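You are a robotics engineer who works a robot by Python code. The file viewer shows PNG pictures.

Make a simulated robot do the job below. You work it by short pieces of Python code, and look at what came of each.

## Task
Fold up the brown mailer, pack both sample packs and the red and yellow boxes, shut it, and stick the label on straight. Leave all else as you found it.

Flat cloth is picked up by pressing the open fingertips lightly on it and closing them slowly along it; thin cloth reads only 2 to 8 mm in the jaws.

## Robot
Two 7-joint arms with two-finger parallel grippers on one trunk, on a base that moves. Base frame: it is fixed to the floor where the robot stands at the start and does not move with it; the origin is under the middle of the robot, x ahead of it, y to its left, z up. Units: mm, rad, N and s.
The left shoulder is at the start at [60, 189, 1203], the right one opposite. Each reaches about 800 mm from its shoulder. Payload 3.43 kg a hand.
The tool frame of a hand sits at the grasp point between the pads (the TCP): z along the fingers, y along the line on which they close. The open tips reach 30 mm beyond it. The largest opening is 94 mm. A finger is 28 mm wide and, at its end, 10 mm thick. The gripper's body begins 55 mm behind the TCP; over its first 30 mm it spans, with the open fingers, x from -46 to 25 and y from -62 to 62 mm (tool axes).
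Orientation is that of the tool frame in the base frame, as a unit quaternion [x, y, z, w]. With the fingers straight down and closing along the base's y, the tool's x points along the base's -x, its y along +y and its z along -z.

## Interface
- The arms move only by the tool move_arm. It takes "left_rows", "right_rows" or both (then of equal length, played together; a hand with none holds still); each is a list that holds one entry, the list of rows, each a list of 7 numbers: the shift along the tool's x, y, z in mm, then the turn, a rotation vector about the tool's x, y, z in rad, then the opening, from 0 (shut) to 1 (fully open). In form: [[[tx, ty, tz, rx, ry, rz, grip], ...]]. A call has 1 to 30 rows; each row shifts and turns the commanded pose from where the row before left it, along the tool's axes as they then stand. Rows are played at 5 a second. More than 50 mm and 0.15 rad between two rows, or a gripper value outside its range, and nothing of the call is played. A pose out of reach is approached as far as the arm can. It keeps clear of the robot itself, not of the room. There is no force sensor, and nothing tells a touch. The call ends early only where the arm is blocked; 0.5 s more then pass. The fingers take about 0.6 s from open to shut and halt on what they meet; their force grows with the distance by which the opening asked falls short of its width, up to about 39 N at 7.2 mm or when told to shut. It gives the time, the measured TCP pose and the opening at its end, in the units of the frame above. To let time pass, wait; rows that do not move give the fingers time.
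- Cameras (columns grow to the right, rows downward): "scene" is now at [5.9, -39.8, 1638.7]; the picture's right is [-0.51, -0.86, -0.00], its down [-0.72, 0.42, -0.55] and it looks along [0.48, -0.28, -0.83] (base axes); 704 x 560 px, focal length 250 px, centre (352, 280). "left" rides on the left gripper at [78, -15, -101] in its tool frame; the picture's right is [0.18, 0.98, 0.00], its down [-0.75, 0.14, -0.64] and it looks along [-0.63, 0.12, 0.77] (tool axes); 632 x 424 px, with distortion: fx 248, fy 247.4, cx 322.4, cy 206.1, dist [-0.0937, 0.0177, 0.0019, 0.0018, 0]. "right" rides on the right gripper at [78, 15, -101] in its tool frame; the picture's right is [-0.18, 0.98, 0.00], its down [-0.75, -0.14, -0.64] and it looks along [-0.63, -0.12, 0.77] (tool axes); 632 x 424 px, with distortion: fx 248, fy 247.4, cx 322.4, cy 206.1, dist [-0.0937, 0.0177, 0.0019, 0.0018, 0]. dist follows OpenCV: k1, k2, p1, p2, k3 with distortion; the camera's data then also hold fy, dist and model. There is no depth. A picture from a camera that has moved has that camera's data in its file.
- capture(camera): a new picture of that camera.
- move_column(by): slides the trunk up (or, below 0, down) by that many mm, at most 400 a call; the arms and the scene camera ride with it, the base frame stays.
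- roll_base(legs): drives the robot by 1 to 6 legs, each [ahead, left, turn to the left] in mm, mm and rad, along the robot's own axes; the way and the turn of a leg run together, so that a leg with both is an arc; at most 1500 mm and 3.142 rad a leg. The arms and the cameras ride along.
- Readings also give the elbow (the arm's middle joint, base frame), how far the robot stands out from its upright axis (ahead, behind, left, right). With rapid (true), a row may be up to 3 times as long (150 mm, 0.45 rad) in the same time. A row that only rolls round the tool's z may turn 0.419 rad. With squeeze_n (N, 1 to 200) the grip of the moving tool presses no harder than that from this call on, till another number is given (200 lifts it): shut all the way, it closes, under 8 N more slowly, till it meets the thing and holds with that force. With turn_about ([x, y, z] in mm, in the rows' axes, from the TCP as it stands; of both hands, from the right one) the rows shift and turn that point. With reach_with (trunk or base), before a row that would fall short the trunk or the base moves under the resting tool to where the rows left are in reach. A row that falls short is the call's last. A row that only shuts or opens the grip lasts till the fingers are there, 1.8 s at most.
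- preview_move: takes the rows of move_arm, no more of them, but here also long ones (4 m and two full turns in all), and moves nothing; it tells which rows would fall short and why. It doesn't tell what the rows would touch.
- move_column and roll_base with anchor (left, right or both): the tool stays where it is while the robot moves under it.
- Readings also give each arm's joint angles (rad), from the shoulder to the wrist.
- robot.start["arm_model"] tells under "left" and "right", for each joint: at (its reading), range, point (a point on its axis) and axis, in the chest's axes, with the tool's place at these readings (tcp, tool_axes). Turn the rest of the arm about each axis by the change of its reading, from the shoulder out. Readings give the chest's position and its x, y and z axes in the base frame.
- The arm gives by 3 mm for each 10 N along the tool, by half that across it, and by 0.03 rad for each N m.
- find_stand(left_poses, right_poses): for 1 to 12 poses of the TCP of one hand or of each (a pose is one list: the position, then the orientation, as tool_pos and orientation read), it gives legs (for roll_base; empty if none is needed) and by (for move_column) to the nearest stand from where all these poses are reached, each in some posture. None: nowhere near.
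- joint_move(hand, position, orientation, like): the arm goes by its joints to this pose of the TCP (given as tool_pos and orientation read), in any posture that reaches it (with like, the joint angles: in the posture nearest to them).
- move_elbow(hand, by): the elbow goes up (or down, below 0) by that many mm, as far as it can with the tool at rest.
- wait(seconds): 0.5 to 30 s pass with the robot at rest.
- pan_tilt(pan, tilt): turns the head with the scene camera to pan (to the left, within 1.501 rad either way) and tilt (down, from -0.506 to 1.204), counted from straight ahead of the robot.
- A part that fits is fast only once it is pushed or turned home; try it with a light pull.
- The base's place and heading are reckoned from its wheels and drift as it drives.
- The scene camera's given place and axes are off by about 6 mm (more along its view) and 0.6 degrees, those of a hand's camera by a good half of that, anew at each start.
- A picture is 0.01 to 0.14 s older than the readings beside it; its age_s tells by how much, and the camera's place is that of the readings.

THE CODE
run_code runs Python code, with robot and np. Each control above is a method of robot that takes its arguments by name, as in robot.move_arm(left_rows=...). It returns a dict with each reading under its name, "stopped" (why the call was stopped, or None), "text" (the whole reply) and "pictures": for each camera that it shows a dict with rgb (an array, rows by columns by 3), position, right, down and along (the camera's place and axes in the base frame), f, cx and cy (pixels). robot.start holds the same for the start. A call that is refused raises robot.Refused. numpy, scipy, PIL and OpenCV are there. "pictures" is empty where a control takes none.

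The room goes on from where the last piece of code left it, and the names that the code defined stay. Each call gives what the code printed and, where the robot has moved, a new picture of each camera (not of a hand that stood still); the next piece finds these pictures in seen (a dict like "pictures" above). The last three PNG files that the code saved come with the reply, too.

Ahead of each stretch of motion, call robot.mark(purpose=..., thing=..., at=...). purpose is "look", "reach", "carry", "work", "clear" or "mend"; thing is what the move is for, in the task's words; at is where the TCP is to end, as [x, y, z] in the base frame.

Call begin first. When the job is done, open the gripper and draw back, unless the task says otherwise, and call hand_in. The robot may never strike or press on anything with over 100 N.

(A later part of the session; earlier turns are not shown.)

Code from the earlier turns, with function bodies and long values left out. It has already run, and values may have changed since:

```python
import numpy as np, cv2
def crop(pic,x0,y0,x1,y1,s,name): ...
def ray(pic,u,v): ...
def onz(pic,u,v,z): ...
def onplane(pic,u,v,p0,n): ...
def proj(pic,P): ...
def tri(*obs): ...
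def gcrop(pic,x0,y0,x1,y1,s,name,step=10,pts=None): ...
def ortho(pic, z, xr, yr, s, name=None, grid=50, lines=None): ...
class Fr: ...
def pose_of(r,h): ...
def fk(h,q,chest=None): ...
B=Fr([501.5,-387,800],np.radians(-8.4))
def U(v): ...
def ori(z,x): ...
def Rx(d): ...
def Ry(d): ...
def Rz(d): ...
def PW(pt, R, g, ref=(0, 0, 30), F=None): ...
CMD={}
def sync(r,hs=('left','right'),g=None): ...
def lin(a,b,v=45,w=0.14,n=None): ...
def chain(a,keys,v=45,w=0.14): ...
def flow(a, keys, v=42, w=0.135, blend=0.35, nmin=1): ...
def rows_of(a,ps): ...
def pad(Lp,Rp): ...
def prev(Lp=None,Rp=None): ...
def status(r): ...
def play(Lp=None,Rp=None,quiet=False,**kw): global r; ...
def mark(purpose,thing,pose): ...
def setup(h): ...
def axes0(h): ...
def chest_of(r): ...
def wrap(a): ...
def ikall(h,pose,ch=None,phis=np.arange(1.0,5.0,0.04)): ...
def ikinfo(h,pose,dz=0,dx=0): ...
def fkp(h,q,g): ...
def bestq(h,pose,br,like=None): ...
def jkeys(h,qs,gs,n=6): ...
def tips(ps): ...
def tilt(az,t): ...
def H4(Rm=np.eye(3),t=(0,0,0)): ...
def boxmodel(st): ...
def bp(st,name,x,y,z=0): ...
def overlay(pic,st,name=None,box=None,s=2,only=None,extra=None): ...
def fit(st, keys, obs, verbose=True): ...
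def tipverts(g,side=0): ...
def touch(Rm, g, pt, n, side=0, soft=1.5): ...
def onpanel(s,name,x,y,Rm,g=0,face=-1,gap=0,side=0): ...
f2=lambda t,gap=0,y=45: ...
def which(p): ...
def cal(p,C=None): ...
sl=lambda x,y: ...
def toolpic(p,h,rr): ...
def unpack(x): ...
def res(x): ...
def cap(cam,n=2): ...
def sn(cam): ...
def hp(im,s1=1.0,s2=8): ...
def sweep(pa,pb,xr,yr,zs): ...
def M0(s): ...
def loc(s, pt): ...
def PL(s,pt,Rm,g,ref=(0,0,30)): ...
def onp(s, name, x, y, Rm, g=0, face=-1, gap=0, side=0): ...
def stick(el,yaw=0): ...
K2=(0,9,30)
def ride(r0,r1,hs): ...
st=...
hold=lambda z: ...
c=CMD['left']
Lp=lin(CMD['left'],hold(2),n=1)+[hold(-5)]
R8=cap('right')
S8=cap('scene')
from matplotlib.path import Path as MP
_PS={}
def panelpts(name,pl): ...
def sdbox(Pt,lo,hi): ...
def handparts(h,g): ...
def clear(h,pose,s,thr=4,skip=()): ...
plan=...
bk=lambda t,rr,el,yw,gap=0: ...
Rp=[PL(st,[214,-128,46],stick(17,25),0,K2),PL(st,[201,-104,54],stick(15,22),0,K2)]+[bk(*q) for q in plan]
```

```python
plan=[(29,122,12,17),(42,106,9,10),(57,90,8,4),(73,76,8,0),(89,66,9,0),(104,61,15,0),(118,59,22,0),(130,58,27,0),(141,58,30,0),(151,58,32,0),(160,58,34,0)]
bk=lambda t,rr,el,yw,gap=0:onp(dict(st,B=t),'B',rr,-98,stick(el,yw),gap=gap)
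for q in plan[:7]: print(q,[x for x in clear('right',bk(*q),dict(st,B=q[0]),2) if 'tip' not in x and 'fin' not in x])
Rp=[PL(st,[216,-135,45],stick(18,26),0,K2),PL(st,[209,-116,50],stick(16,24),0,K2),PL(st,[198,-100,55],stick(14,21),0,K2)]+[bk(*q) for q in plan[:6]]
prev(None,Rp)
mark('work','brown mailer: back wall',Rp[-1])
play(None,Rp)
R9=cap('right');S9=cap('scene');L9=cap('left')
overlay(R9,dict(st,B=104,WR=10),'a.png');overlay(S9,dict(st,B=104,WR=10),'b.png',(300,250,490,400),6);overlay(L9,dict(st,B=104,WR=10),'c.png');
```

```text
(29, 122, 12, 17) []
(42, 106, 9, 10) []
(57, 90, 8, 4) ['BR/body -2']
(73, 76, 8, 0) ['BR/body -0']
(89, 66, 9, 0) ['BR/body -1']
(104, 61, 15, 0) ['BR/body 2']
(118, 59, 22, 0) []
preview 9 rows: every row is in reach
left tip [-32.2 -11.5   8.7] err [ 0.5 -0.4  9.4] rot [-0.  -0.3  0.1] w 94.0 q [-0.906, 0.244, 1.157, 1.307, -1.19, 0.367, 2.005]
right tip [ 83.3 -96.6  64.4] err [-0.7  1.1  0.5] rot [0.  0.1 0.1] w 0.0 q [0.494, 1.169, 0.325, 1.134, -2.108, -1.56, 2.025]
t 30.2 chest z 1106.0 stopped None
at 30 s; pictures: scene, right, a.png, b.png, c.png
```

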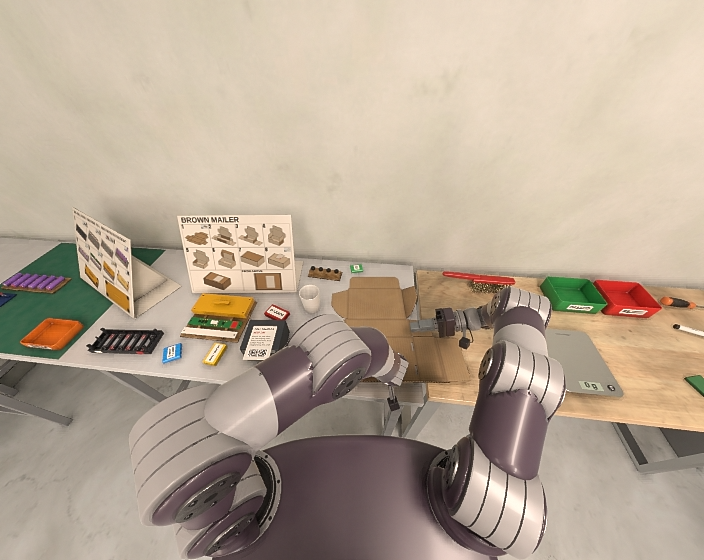

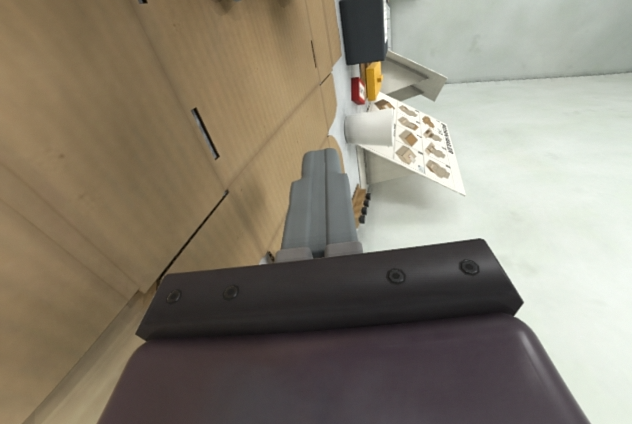

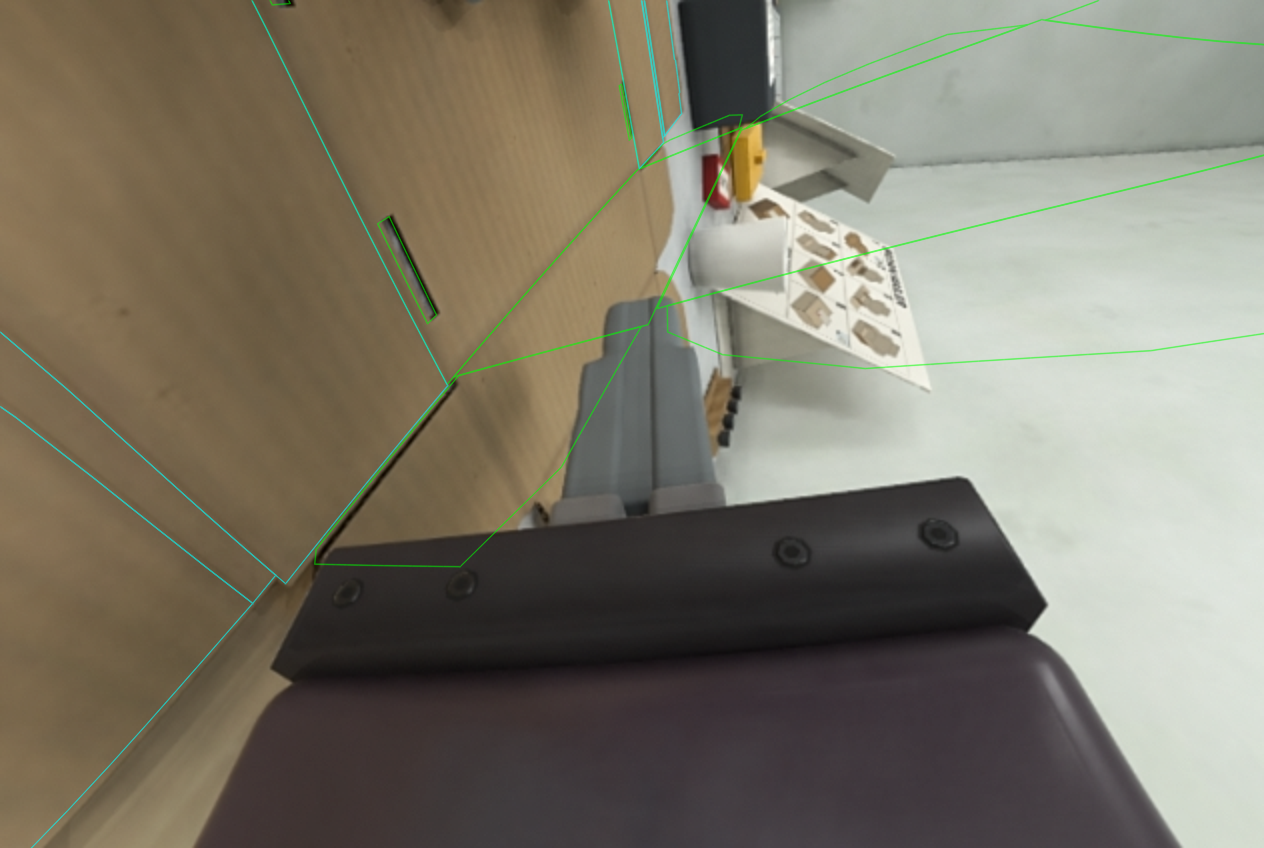

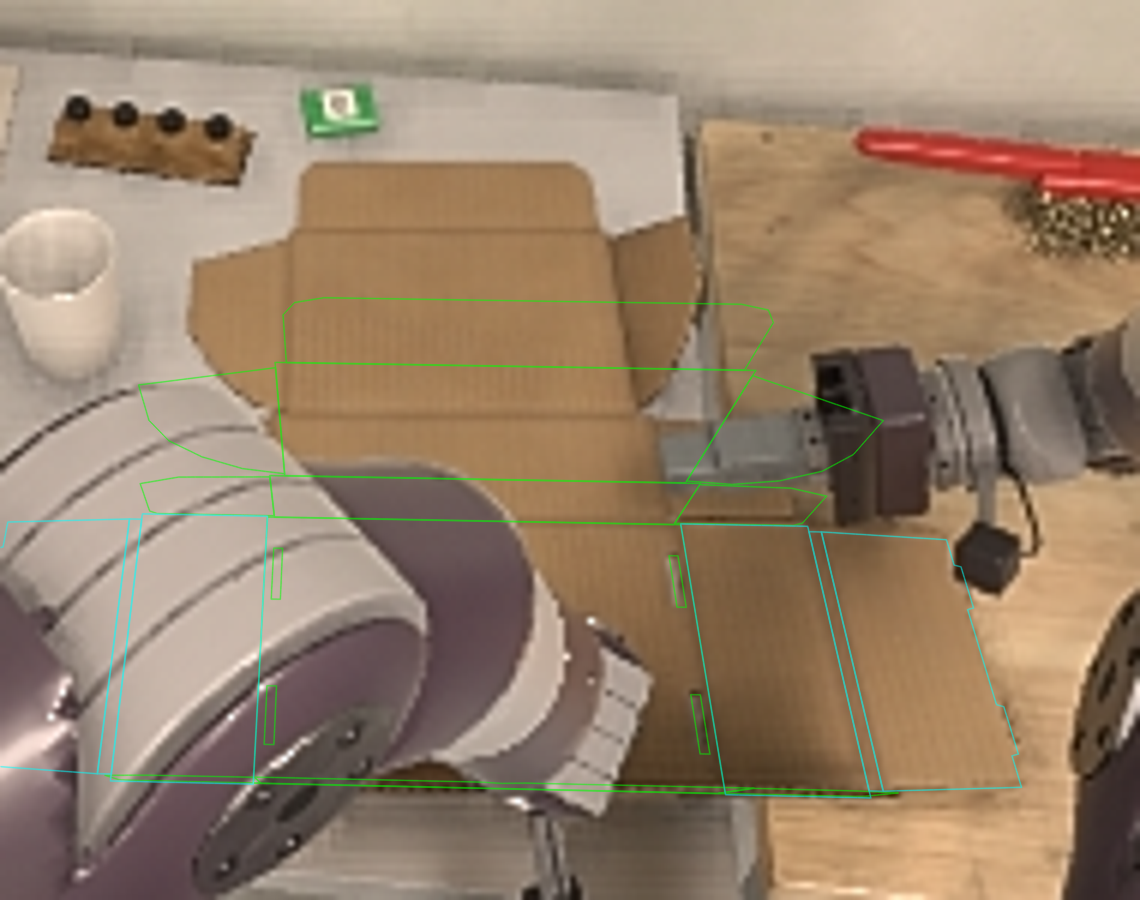

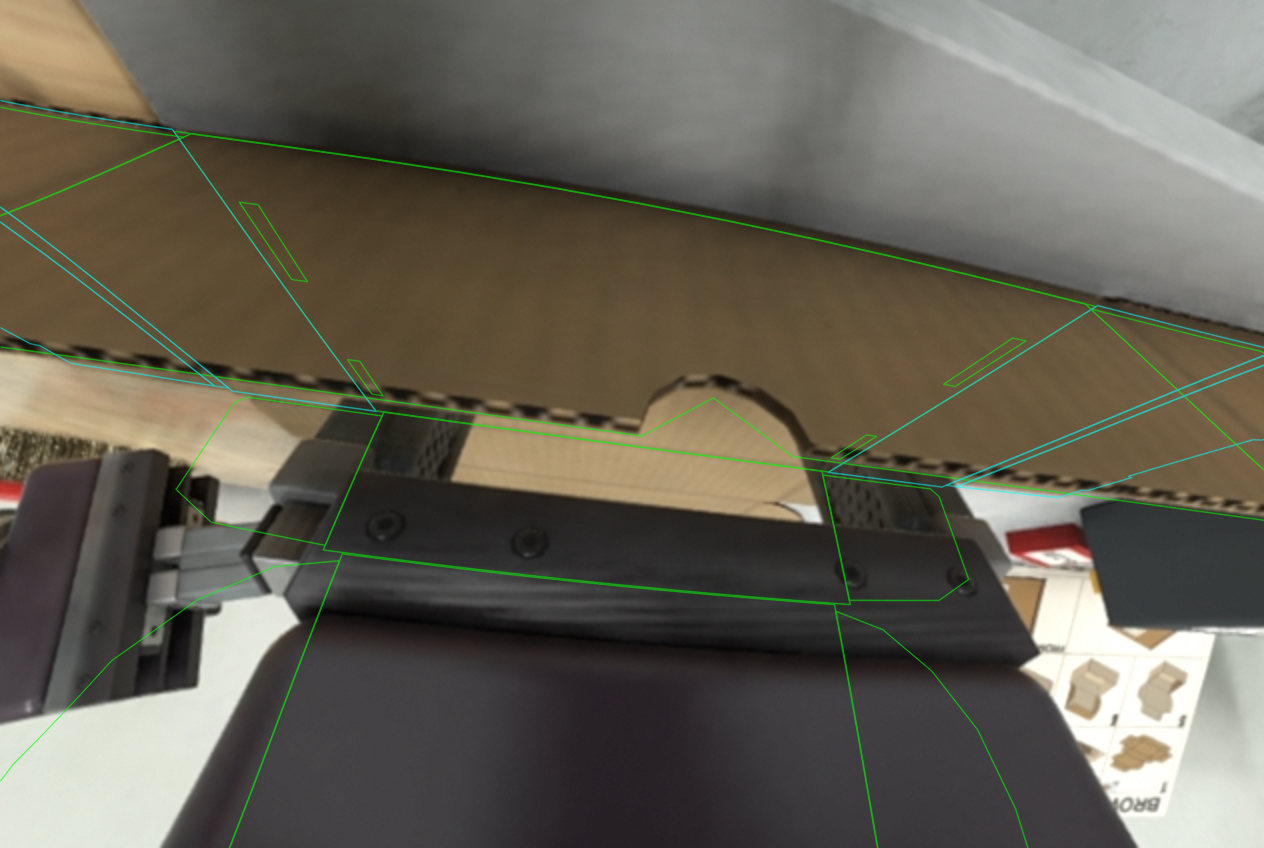

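```python
s9=fit(dict(st,WR=50),['WR','x','y','yaw'],[(S9,'WR',(64,123,0),(414,285.8)),(S9,'D',(152,-106,1.5),(401.3,288.7)),(S9,'D',(0,-106,1.5),(407,318.5)),(S9,'D',(152,106,1.5),(348.3,288.3)),(S9,'WL',(64,-123,1.5),(332,293.5)),(S9,*sl(41,-111),(412.2,346.2)),(R9,*sl(25,-111),(194.5,108)),(R9,*sl(56.5,-111),(217,159)),(R9,*sl(-25,-111),(143.5,3))])
overlay(S9,s9,'a.png',(320,260,450,360),9);overlay(R9,s9,'b.png');
```

```text
{'WR': 50.0, 'x': -1.0, 'y': -7.6, 'yaw': 6.5} res [ 0.4 -0.6 -0.3 -0.8 -0.8  0.5  0.3 -0.7  0.3 -0.6  0.  -0.3 -0.1  1.5  1.7 -0.2 -0.4 -1.3]
at 30 s; pictures: a.png, b.png
```

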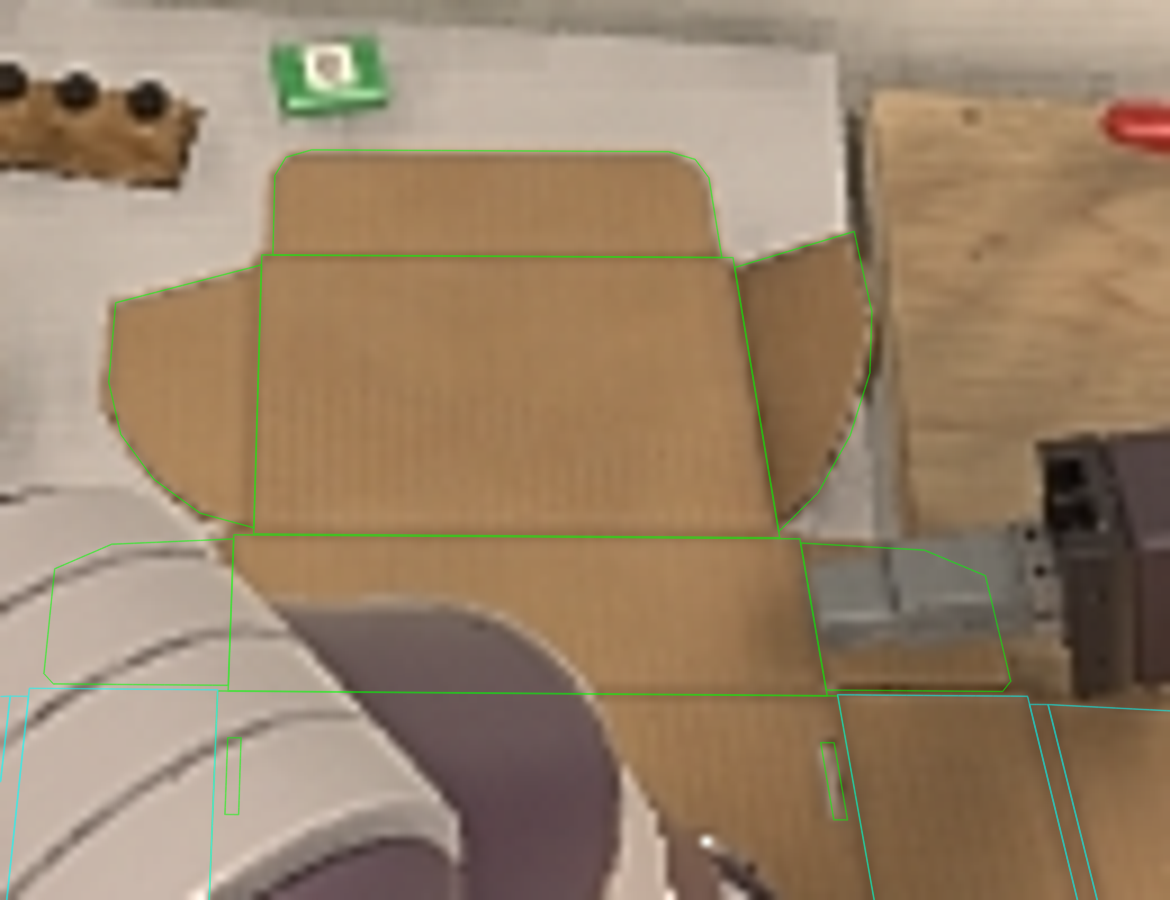

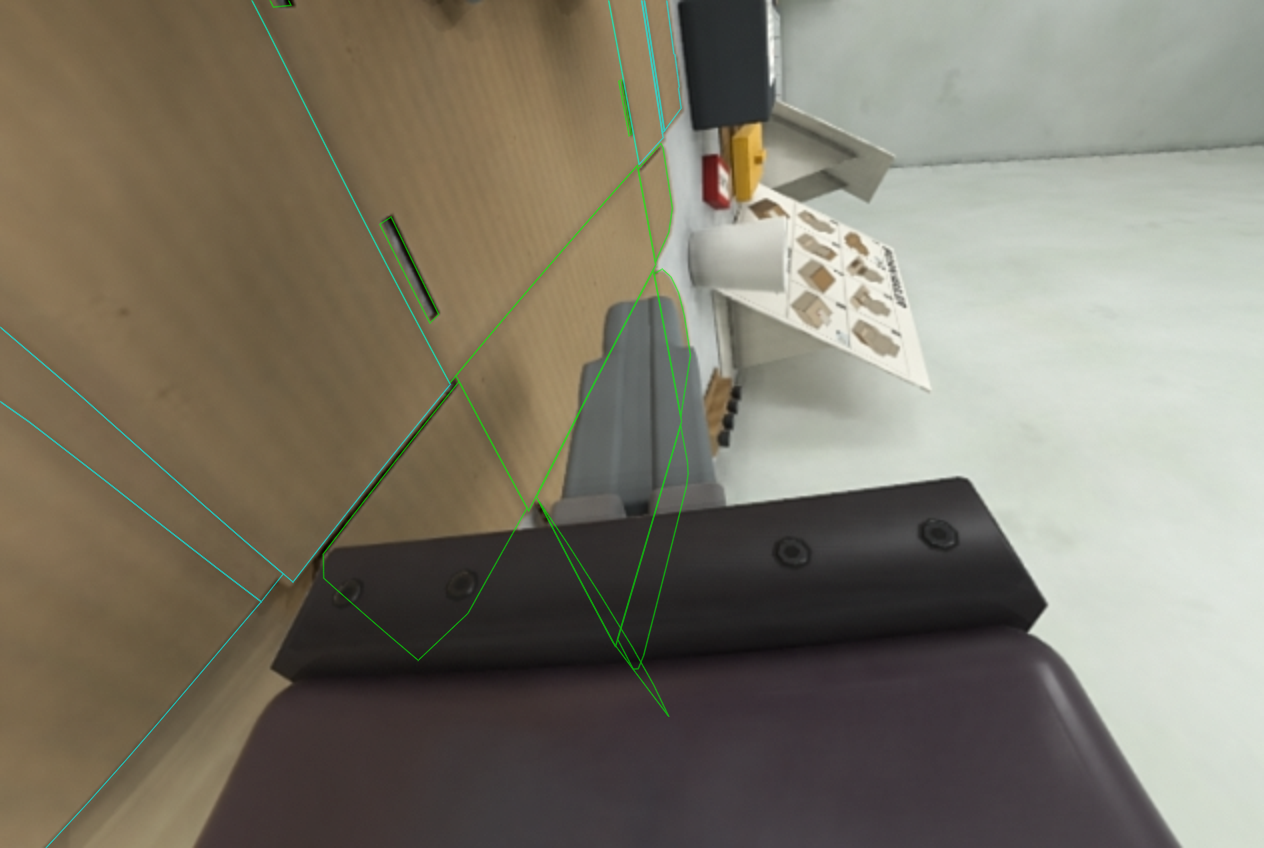

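```python
st=dict(s9,x=-0.7,y=-7.7,yaw=6.3)
def grasp(s,name,x,y,psi,g,ysign=1,off=0,back=0):
    # fingers straddle the panel; tip centre at (x,y); tool z = -x turned by psi toward +y; tool x = -ysign*y
    M=boxmodel(s)[name][0];c,sn_=np.cos(np.radians(psi)),np.sin(np.radians(psi))
    Rm=M[:3,:3]@ori([-c,sn_,0],[0,-ysign,0])
    return PW(M[:3,:3]@np.array([x,y,off])+M[:3,3]-back*Rm[:,2],Rm,g)
gw=lambda s,g,back=0:grasp(s,'WR',26,64,18,g,back=back)
Rp=flow(CMD['right'],[PL(st,[150,-165,85],stick(36,14),0.1),gw(st,0.2,52),gw(st,0.2,25)])+lin(gw(st,0.2,25),gw(st,0.2),n=2)
n0=len(Rp)
lift=[dict(st,B=t,D=d,WR=w) for t,d,w in[(6,-2,50),(14,-3,49),(23,-5,48),(32,-7,46),(41,-9,44),(50,-11,42),(59,-13,40),(68,-15,38),(76,-17,36)]]
for p_ in Rp: print(clear('right',p_,st,3))
for s_ in lift: print(s_['B'],clear('right',gw(s_,0.03),s_,8,skip=('WR',)))
prev(None,Rp+[gw(s_,0) for s_ in lift]);print(tips(Rp+[gw(s_,0) for s_ in lift]))
```

```text
[]
[]
[]
[]
[]
[]
[]
[]
[]
6 []
14 []
23 []
32 []
41 []
50 []
59 []
68 []
76 []
preview 18 rows: every row is in reach
[[ 107.  -113.2   69.6]
 [ 129.9 -129.    75.4]
 [ 152.6 -144.9   81.1]
 [ 172.8 -151.7   80.3]
 [ 190.1 -147.    71.4]
 [ 206.5 -139.7   60.3]
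 [ 218.5 -122.3   39.6]
 [ 221.5 -114.3   30.5]
 [ 224.5 -106.3   21.4]
 [ 222.5 -106.5   33.4]
 [ 217.5 -107.4   50.5]
 [ 209.8 -108.6   68. ]
 [ 199.9 -110.4   83.9]
 [ 187.8 -112.3   98.3]
 [ 174.  -114.5  110.8]
 [ 158.5 -116.8  121.3]
 [ 141.8 -119.2  129.5]
 [ 126.5 -121.5  134.6]]
at 30 s; pictures: scene
```

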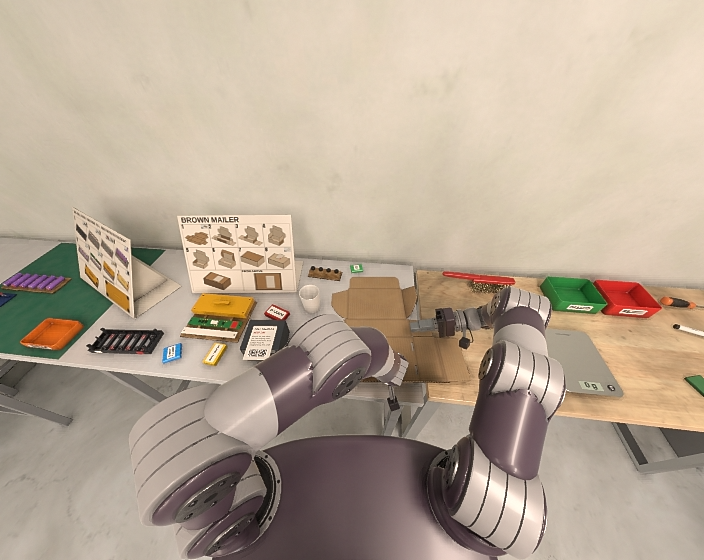

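```python
mark('mend','brown mailer: pinch the lid wing to raise the back wall',Rp[-1])
play(None,Rp,quiet=True)
Ra=cap('right',1)
play(None,[gw(st,0)],squeeze_n=25)
overlay(Ra,st,'a.png');
```

```text
left tip [-32.1 -11.4   8.7] err [ 0.6 -0.4  9.4] rot [ 0.1 -0.3  0.3] w 94.0 q [-0.906, 0.244, 1.157, 1.307, -1.19, 0.365, 2.005]
right tip [ 223.3 -106.5   22.5] err [-1.2 -0.2  1. ] rot [0.1 0.  0.1] w 6.5 q [0.328, 1.112, 0.262, 1.047, -2.108, -0.908, 2.196]
t 33.5 chest z 1105.0 stopped None
at 34 s; pictures: scene, right, a.png
```

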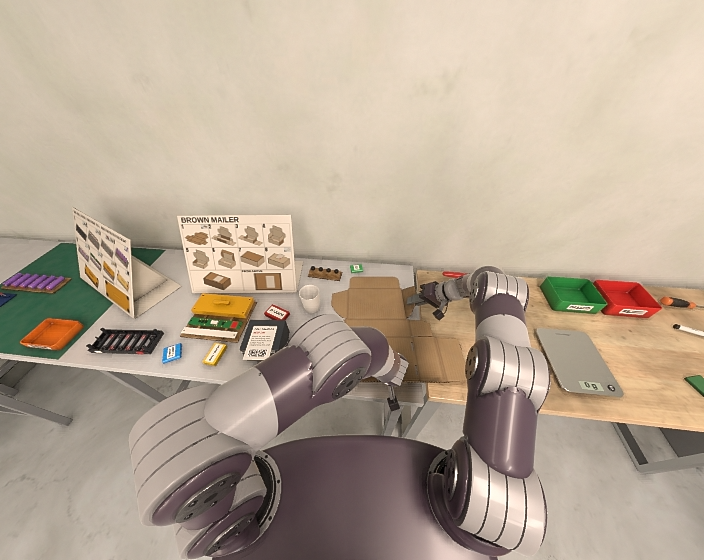

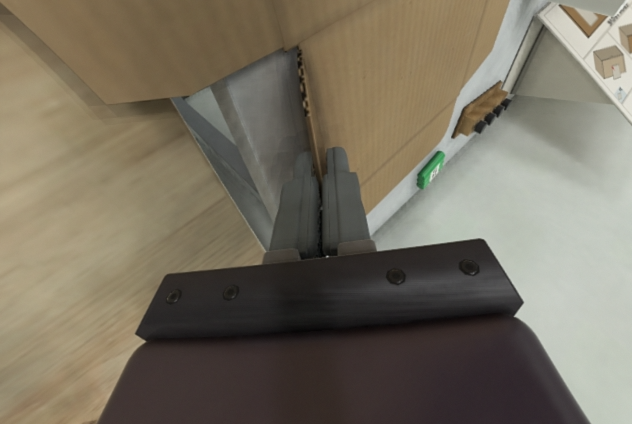

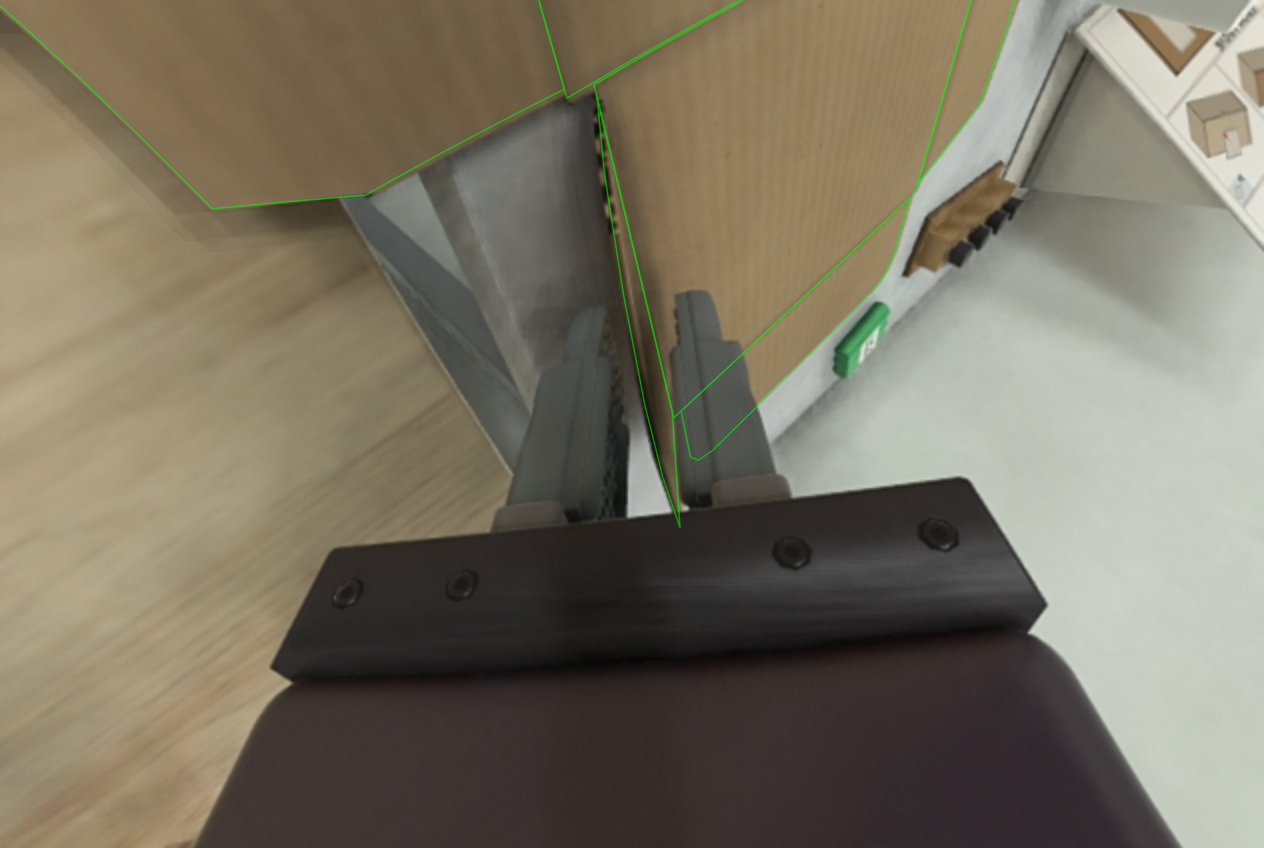

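```python
Rp=[gw(st,0)]*2+[gw(s_,0) for s_ in lift]
mark('work','brown mailer: back wall',Rp[-1])
play(None,Rp)
R10=cap('right');S10=cap('scene')
overlay(R10,lift[-1],'a.png');overlay(S10,lift[-1],'b.png',(300,230,490,400),6);
```

```text
left tip [-34.7 -12.4   9.1] err [-2.  -1.2  9.8] rot [ 0.  -0.2 -0.6] w 94.0 q [-0.908, 0.237, 1.162, 1.311, -1.197, 0.36, 2.002]
right tip [ 127.9 -120.9  134.8] err [1.1 0.8 0. ] rot [-0.4 -1.3 -0.8] w 6.5 q [0.586, 0.73, 0.817, 1.346, -1.447, -1.52, 0.654]
t 36.2 chest z 1105.0 stopped None
at 36 s; pictures: scene, right, a.png, b.png
```

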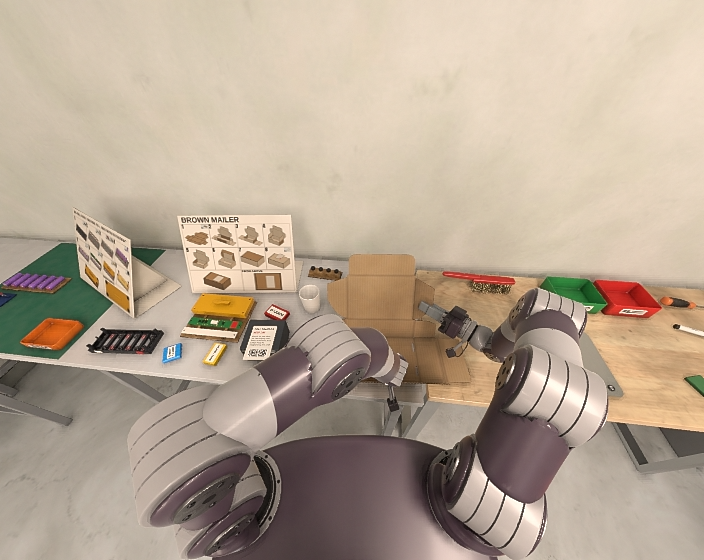

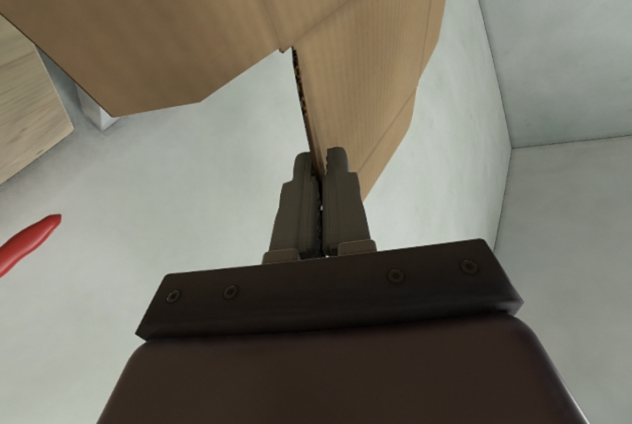

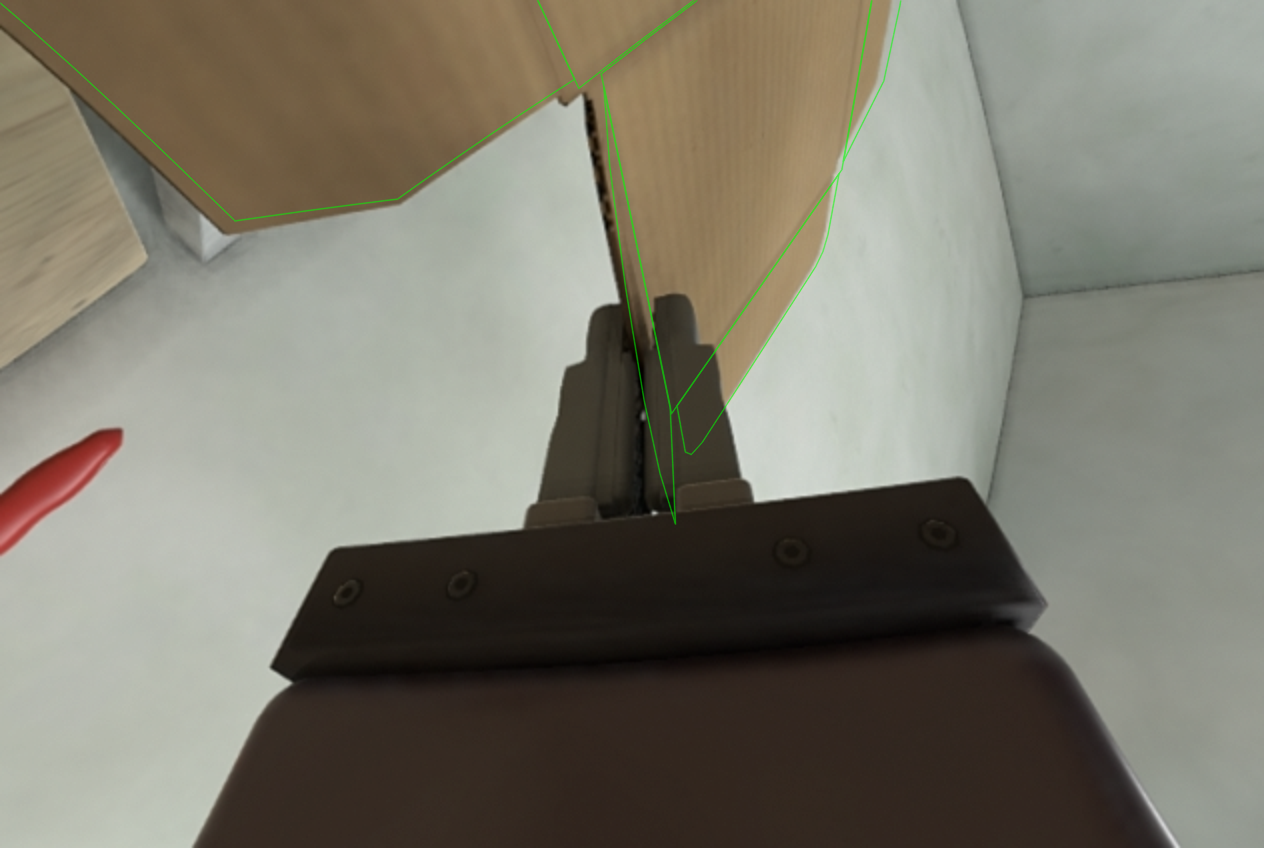

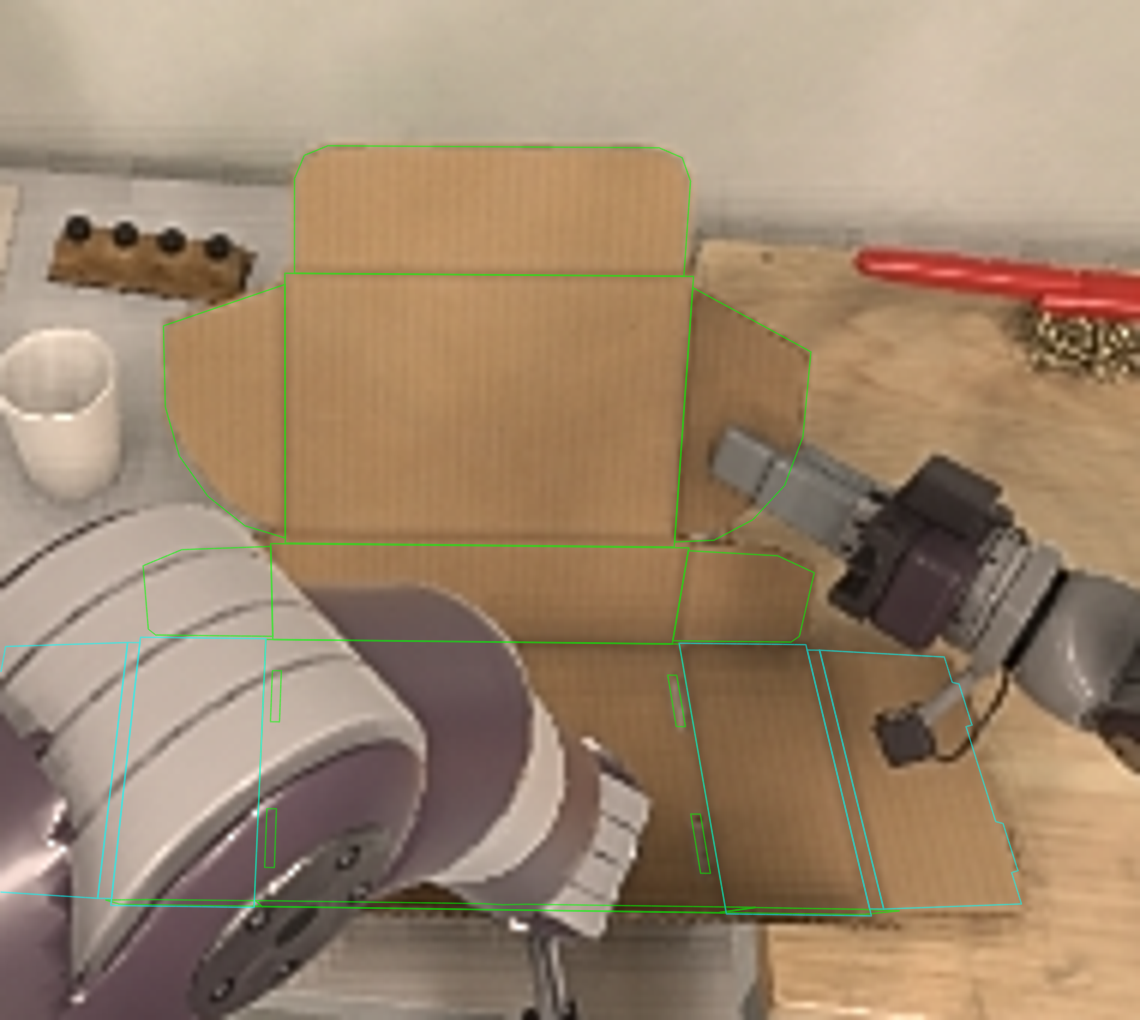

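```python
dn=[dict(st,B=t,D=d,WR=w) for t,d,w in[(66,-13,39),(56,-10,42),(46,-7,45),(37,-4,47),(29,-2,49)]]
Rp=[gw(s_,0) for s_ in dn]+[gw(dn[-1],0.22)]
a_=gw(dn[-1],0.22,48)
Rp+=lin(Rp[-1],a_,n=2)+flow(a_,[PL(st,[172,-188,92],stick(26,16),0)])
for p_ in Rp[-4:]: print(clear('right',p_,dict(st,B=25),6))
prev(None,Rp)
mark('clear','brown mailer: lid wing',Rp[-1])
play(None,Rp,squeeze_n=200)
R11=cap('right');S11=cap('scene')
overlay(R11,dict(st,B=25),'a.png');overlay(S11,dict(st,B=25),'b.png',(300,230,490,400),6);
```

```text
[]
[]
[]
[]
preview 14 rows: every row is in reach
left tip [-32.7 -11.7   8.8] err [-0.1 -0.6  9.5] rot [ 0.  -0.4  0. ] w 94.0 q [-0.908, 0.241, 1.166, 1.304, -1.197, 0.365, 2.011]
right tip [ 190.2 -176.7   92.4] err [-0.7 -1.   0.4] rot [-0.2  0.3 -0. ] w 0.1 q [0.565, 1.246, 0.15, 0.895, -2.091, -1.463, 2.389]
t 39.7 chest z 1105.1 stopped None
at 40 s; pictures: scene, right, a.png, b.png
```

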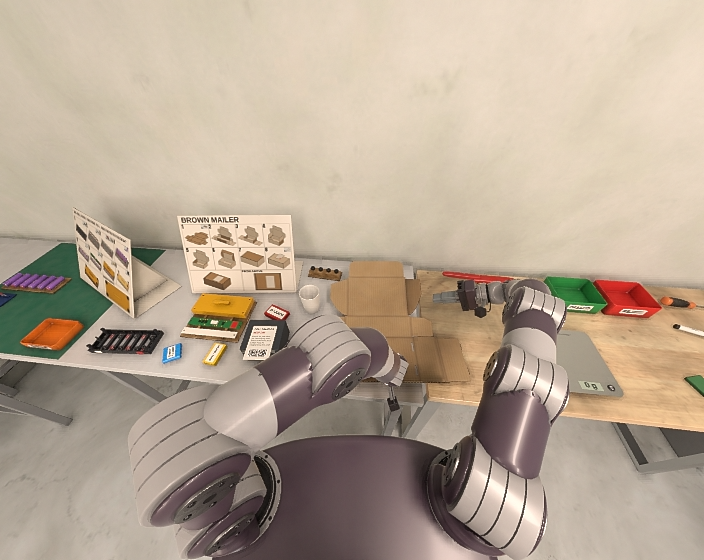

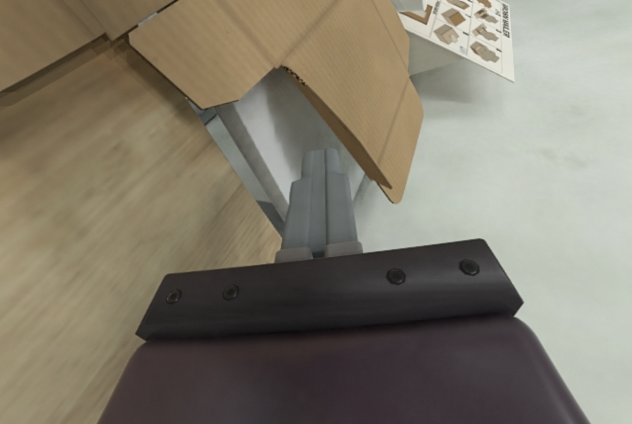

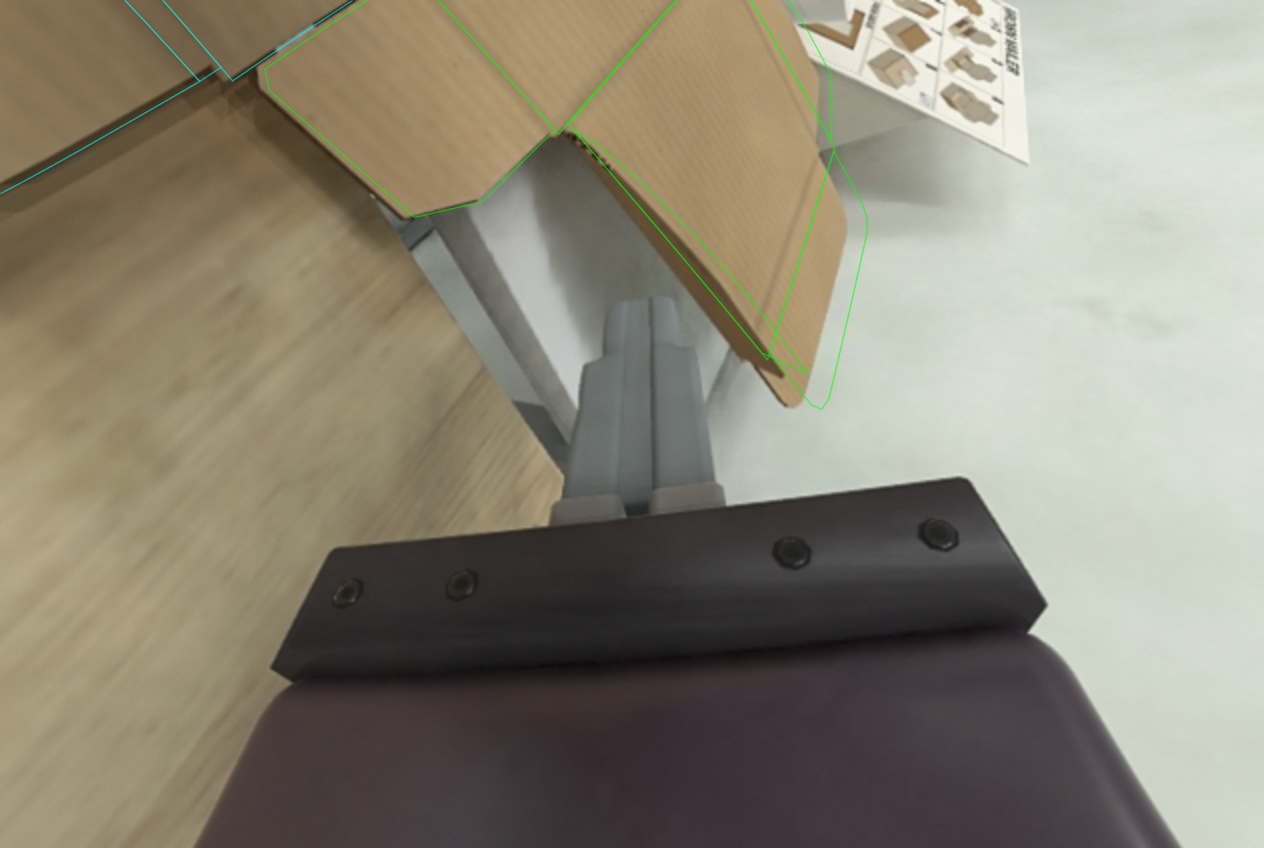

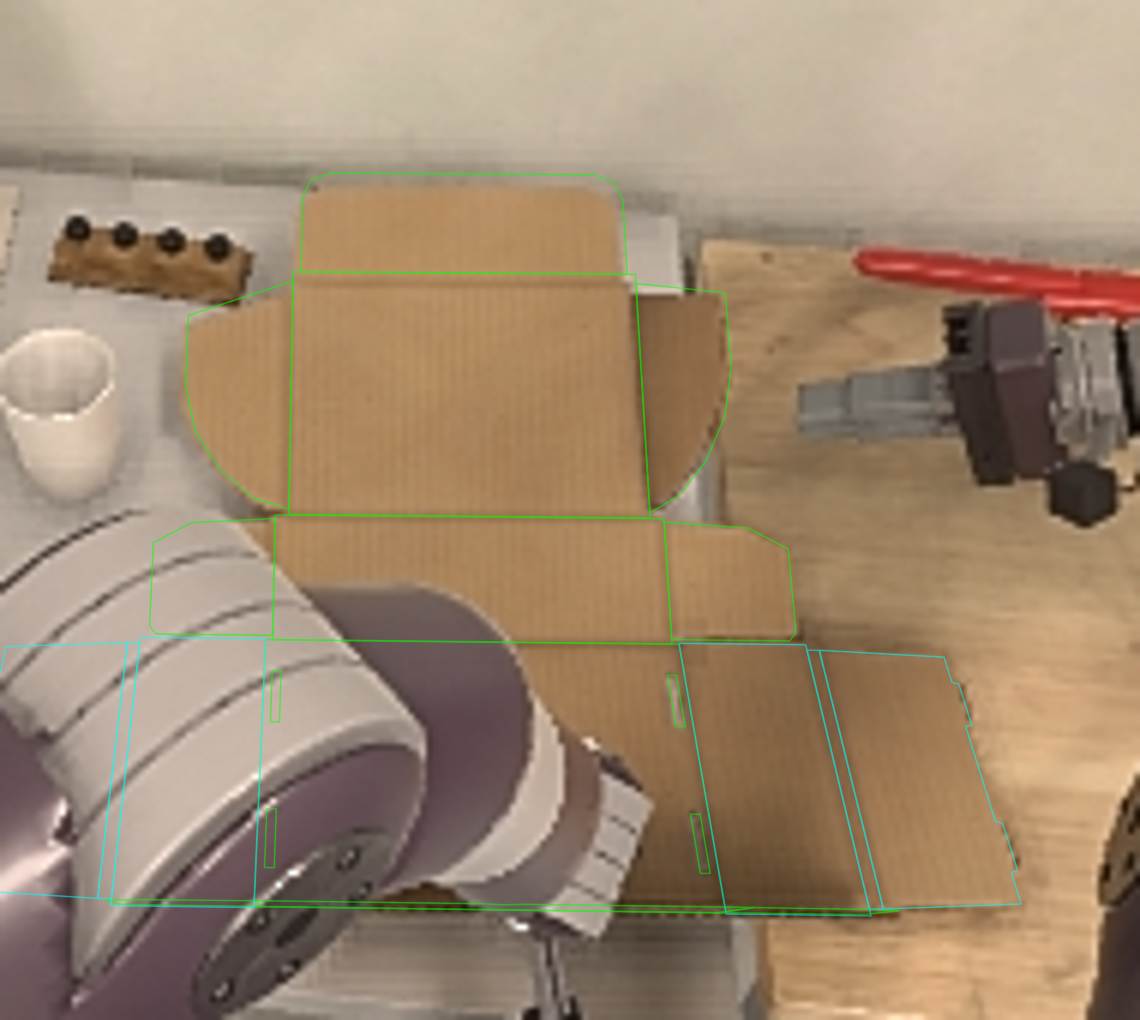

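```python
st.update(B=25,D=-4,WR=50,x=-1.2)
bk=lambda t,rr,el,yw,gap=0,y=-93:onp(dict(st,B=t,D=0),'B',rr,y,stick(el,yw),gap=gap)
plan=[(25,121,13,16),(36,112,11,12),(49,100,10,5),(63,87,10,-2),(77,75,11,-6),(91,66,14,-8),(105,61,19,-7),(118,59,24,-4),(130,58,28,0),(141,58,30,0),(151,58,32,0),(160,58,34,0)]
Rp=flow(CMD['right'],[PL(st,[186,-168,36],stick(18,17),0),PL(st,[189,-125,29],stick(15,17),0),bk(22,122,14,17,4)])
for p_ in Rp: print(clear('right',p_,st,5))
for q in plan: print(q,[x for x in clear('right',bk(*q),dict(st,B=q[0],D=0),4) if 'tip' not in x])
prev(None,Rp+[bk(*q) for q in plan])
```

```text
[]
[]
[]
['D/tip+ -1', 'WR/tip+ -1', 'WR/fin+ 0']
(25, 121, 13, 16) ['WR/fin+ -3']
(36, 112, 11, 12) ['WR/fin+ -2']
(49, 100, 10, 5) ['WR/fin+ 1']
(63, 87, 10, -2) ['BR/body 3']
(77, 75, 11, -6) ['BR/fin- 2', 'BR/body 0']
(91, 66, 14, -8) ['BR/fin+ 3', 'BR/fin- 0', 'BR/body -1']
(105, 61, 19, -7) ['BR/fin- 1', 'BR/body 1']
(118, 59, 24, -4) ['BR/fin- 2']
(130, 58, 28, 0) ['BR/fin- 3']
(141, 58, 30, 0) []
(151, 58, 32, 0) []
(160, 58, 34, 0) []
preview 16 rows: every row is in reach
at 40 s; pictures: scene
```

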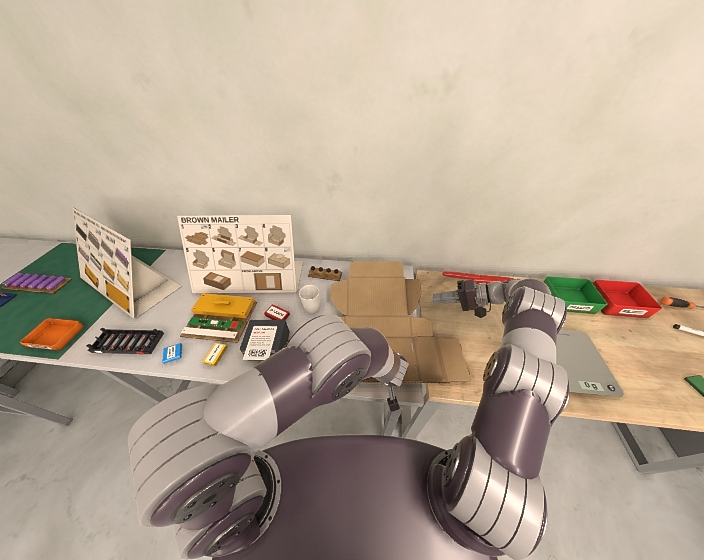

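```python
Rp=flow(CMD['right'],[PL(st,[186,-168,34],stick(18,17),0),PL(st,[189,-125,26],stick(15,17),0),bk(20,122,14,17,5)])+[bk(*q) for q in plan[:8]]
mark('work','brown mailer: back wall',Rp[-1])
play(None,Rp)
R12=cap('right');S12=cap('scene');L12=cap('left')
s_=dict(st,B=118,D=0)
overlay(R12,s_,'a.png');overlay(S12,s_,'b.png',(300,230,490,400),6);overlay(L12,s_,'c.png');
```

```text
left tip [-32.8 -11.9   8.8] err [-0.2 -0.7  9.5] rot [-0.  -0.4 -0.1] w 94.0 q [-0.909, 0.243, 1.162, 1.304, -1.196, 0.367, 2.009]
right tip [ 69.9 -93.4  60.6] err [0.  0.  0.7] rot [-0.2 -0.4 -0.5] w 0.1 q [0.456, 1.035, 0.387, 1.206, -2.201, -1.426, 2.012]
t 42.5 chest z 1105.0 stopped None
at 42 s; pictures: scene, right, a.png, b.png, c.png
```

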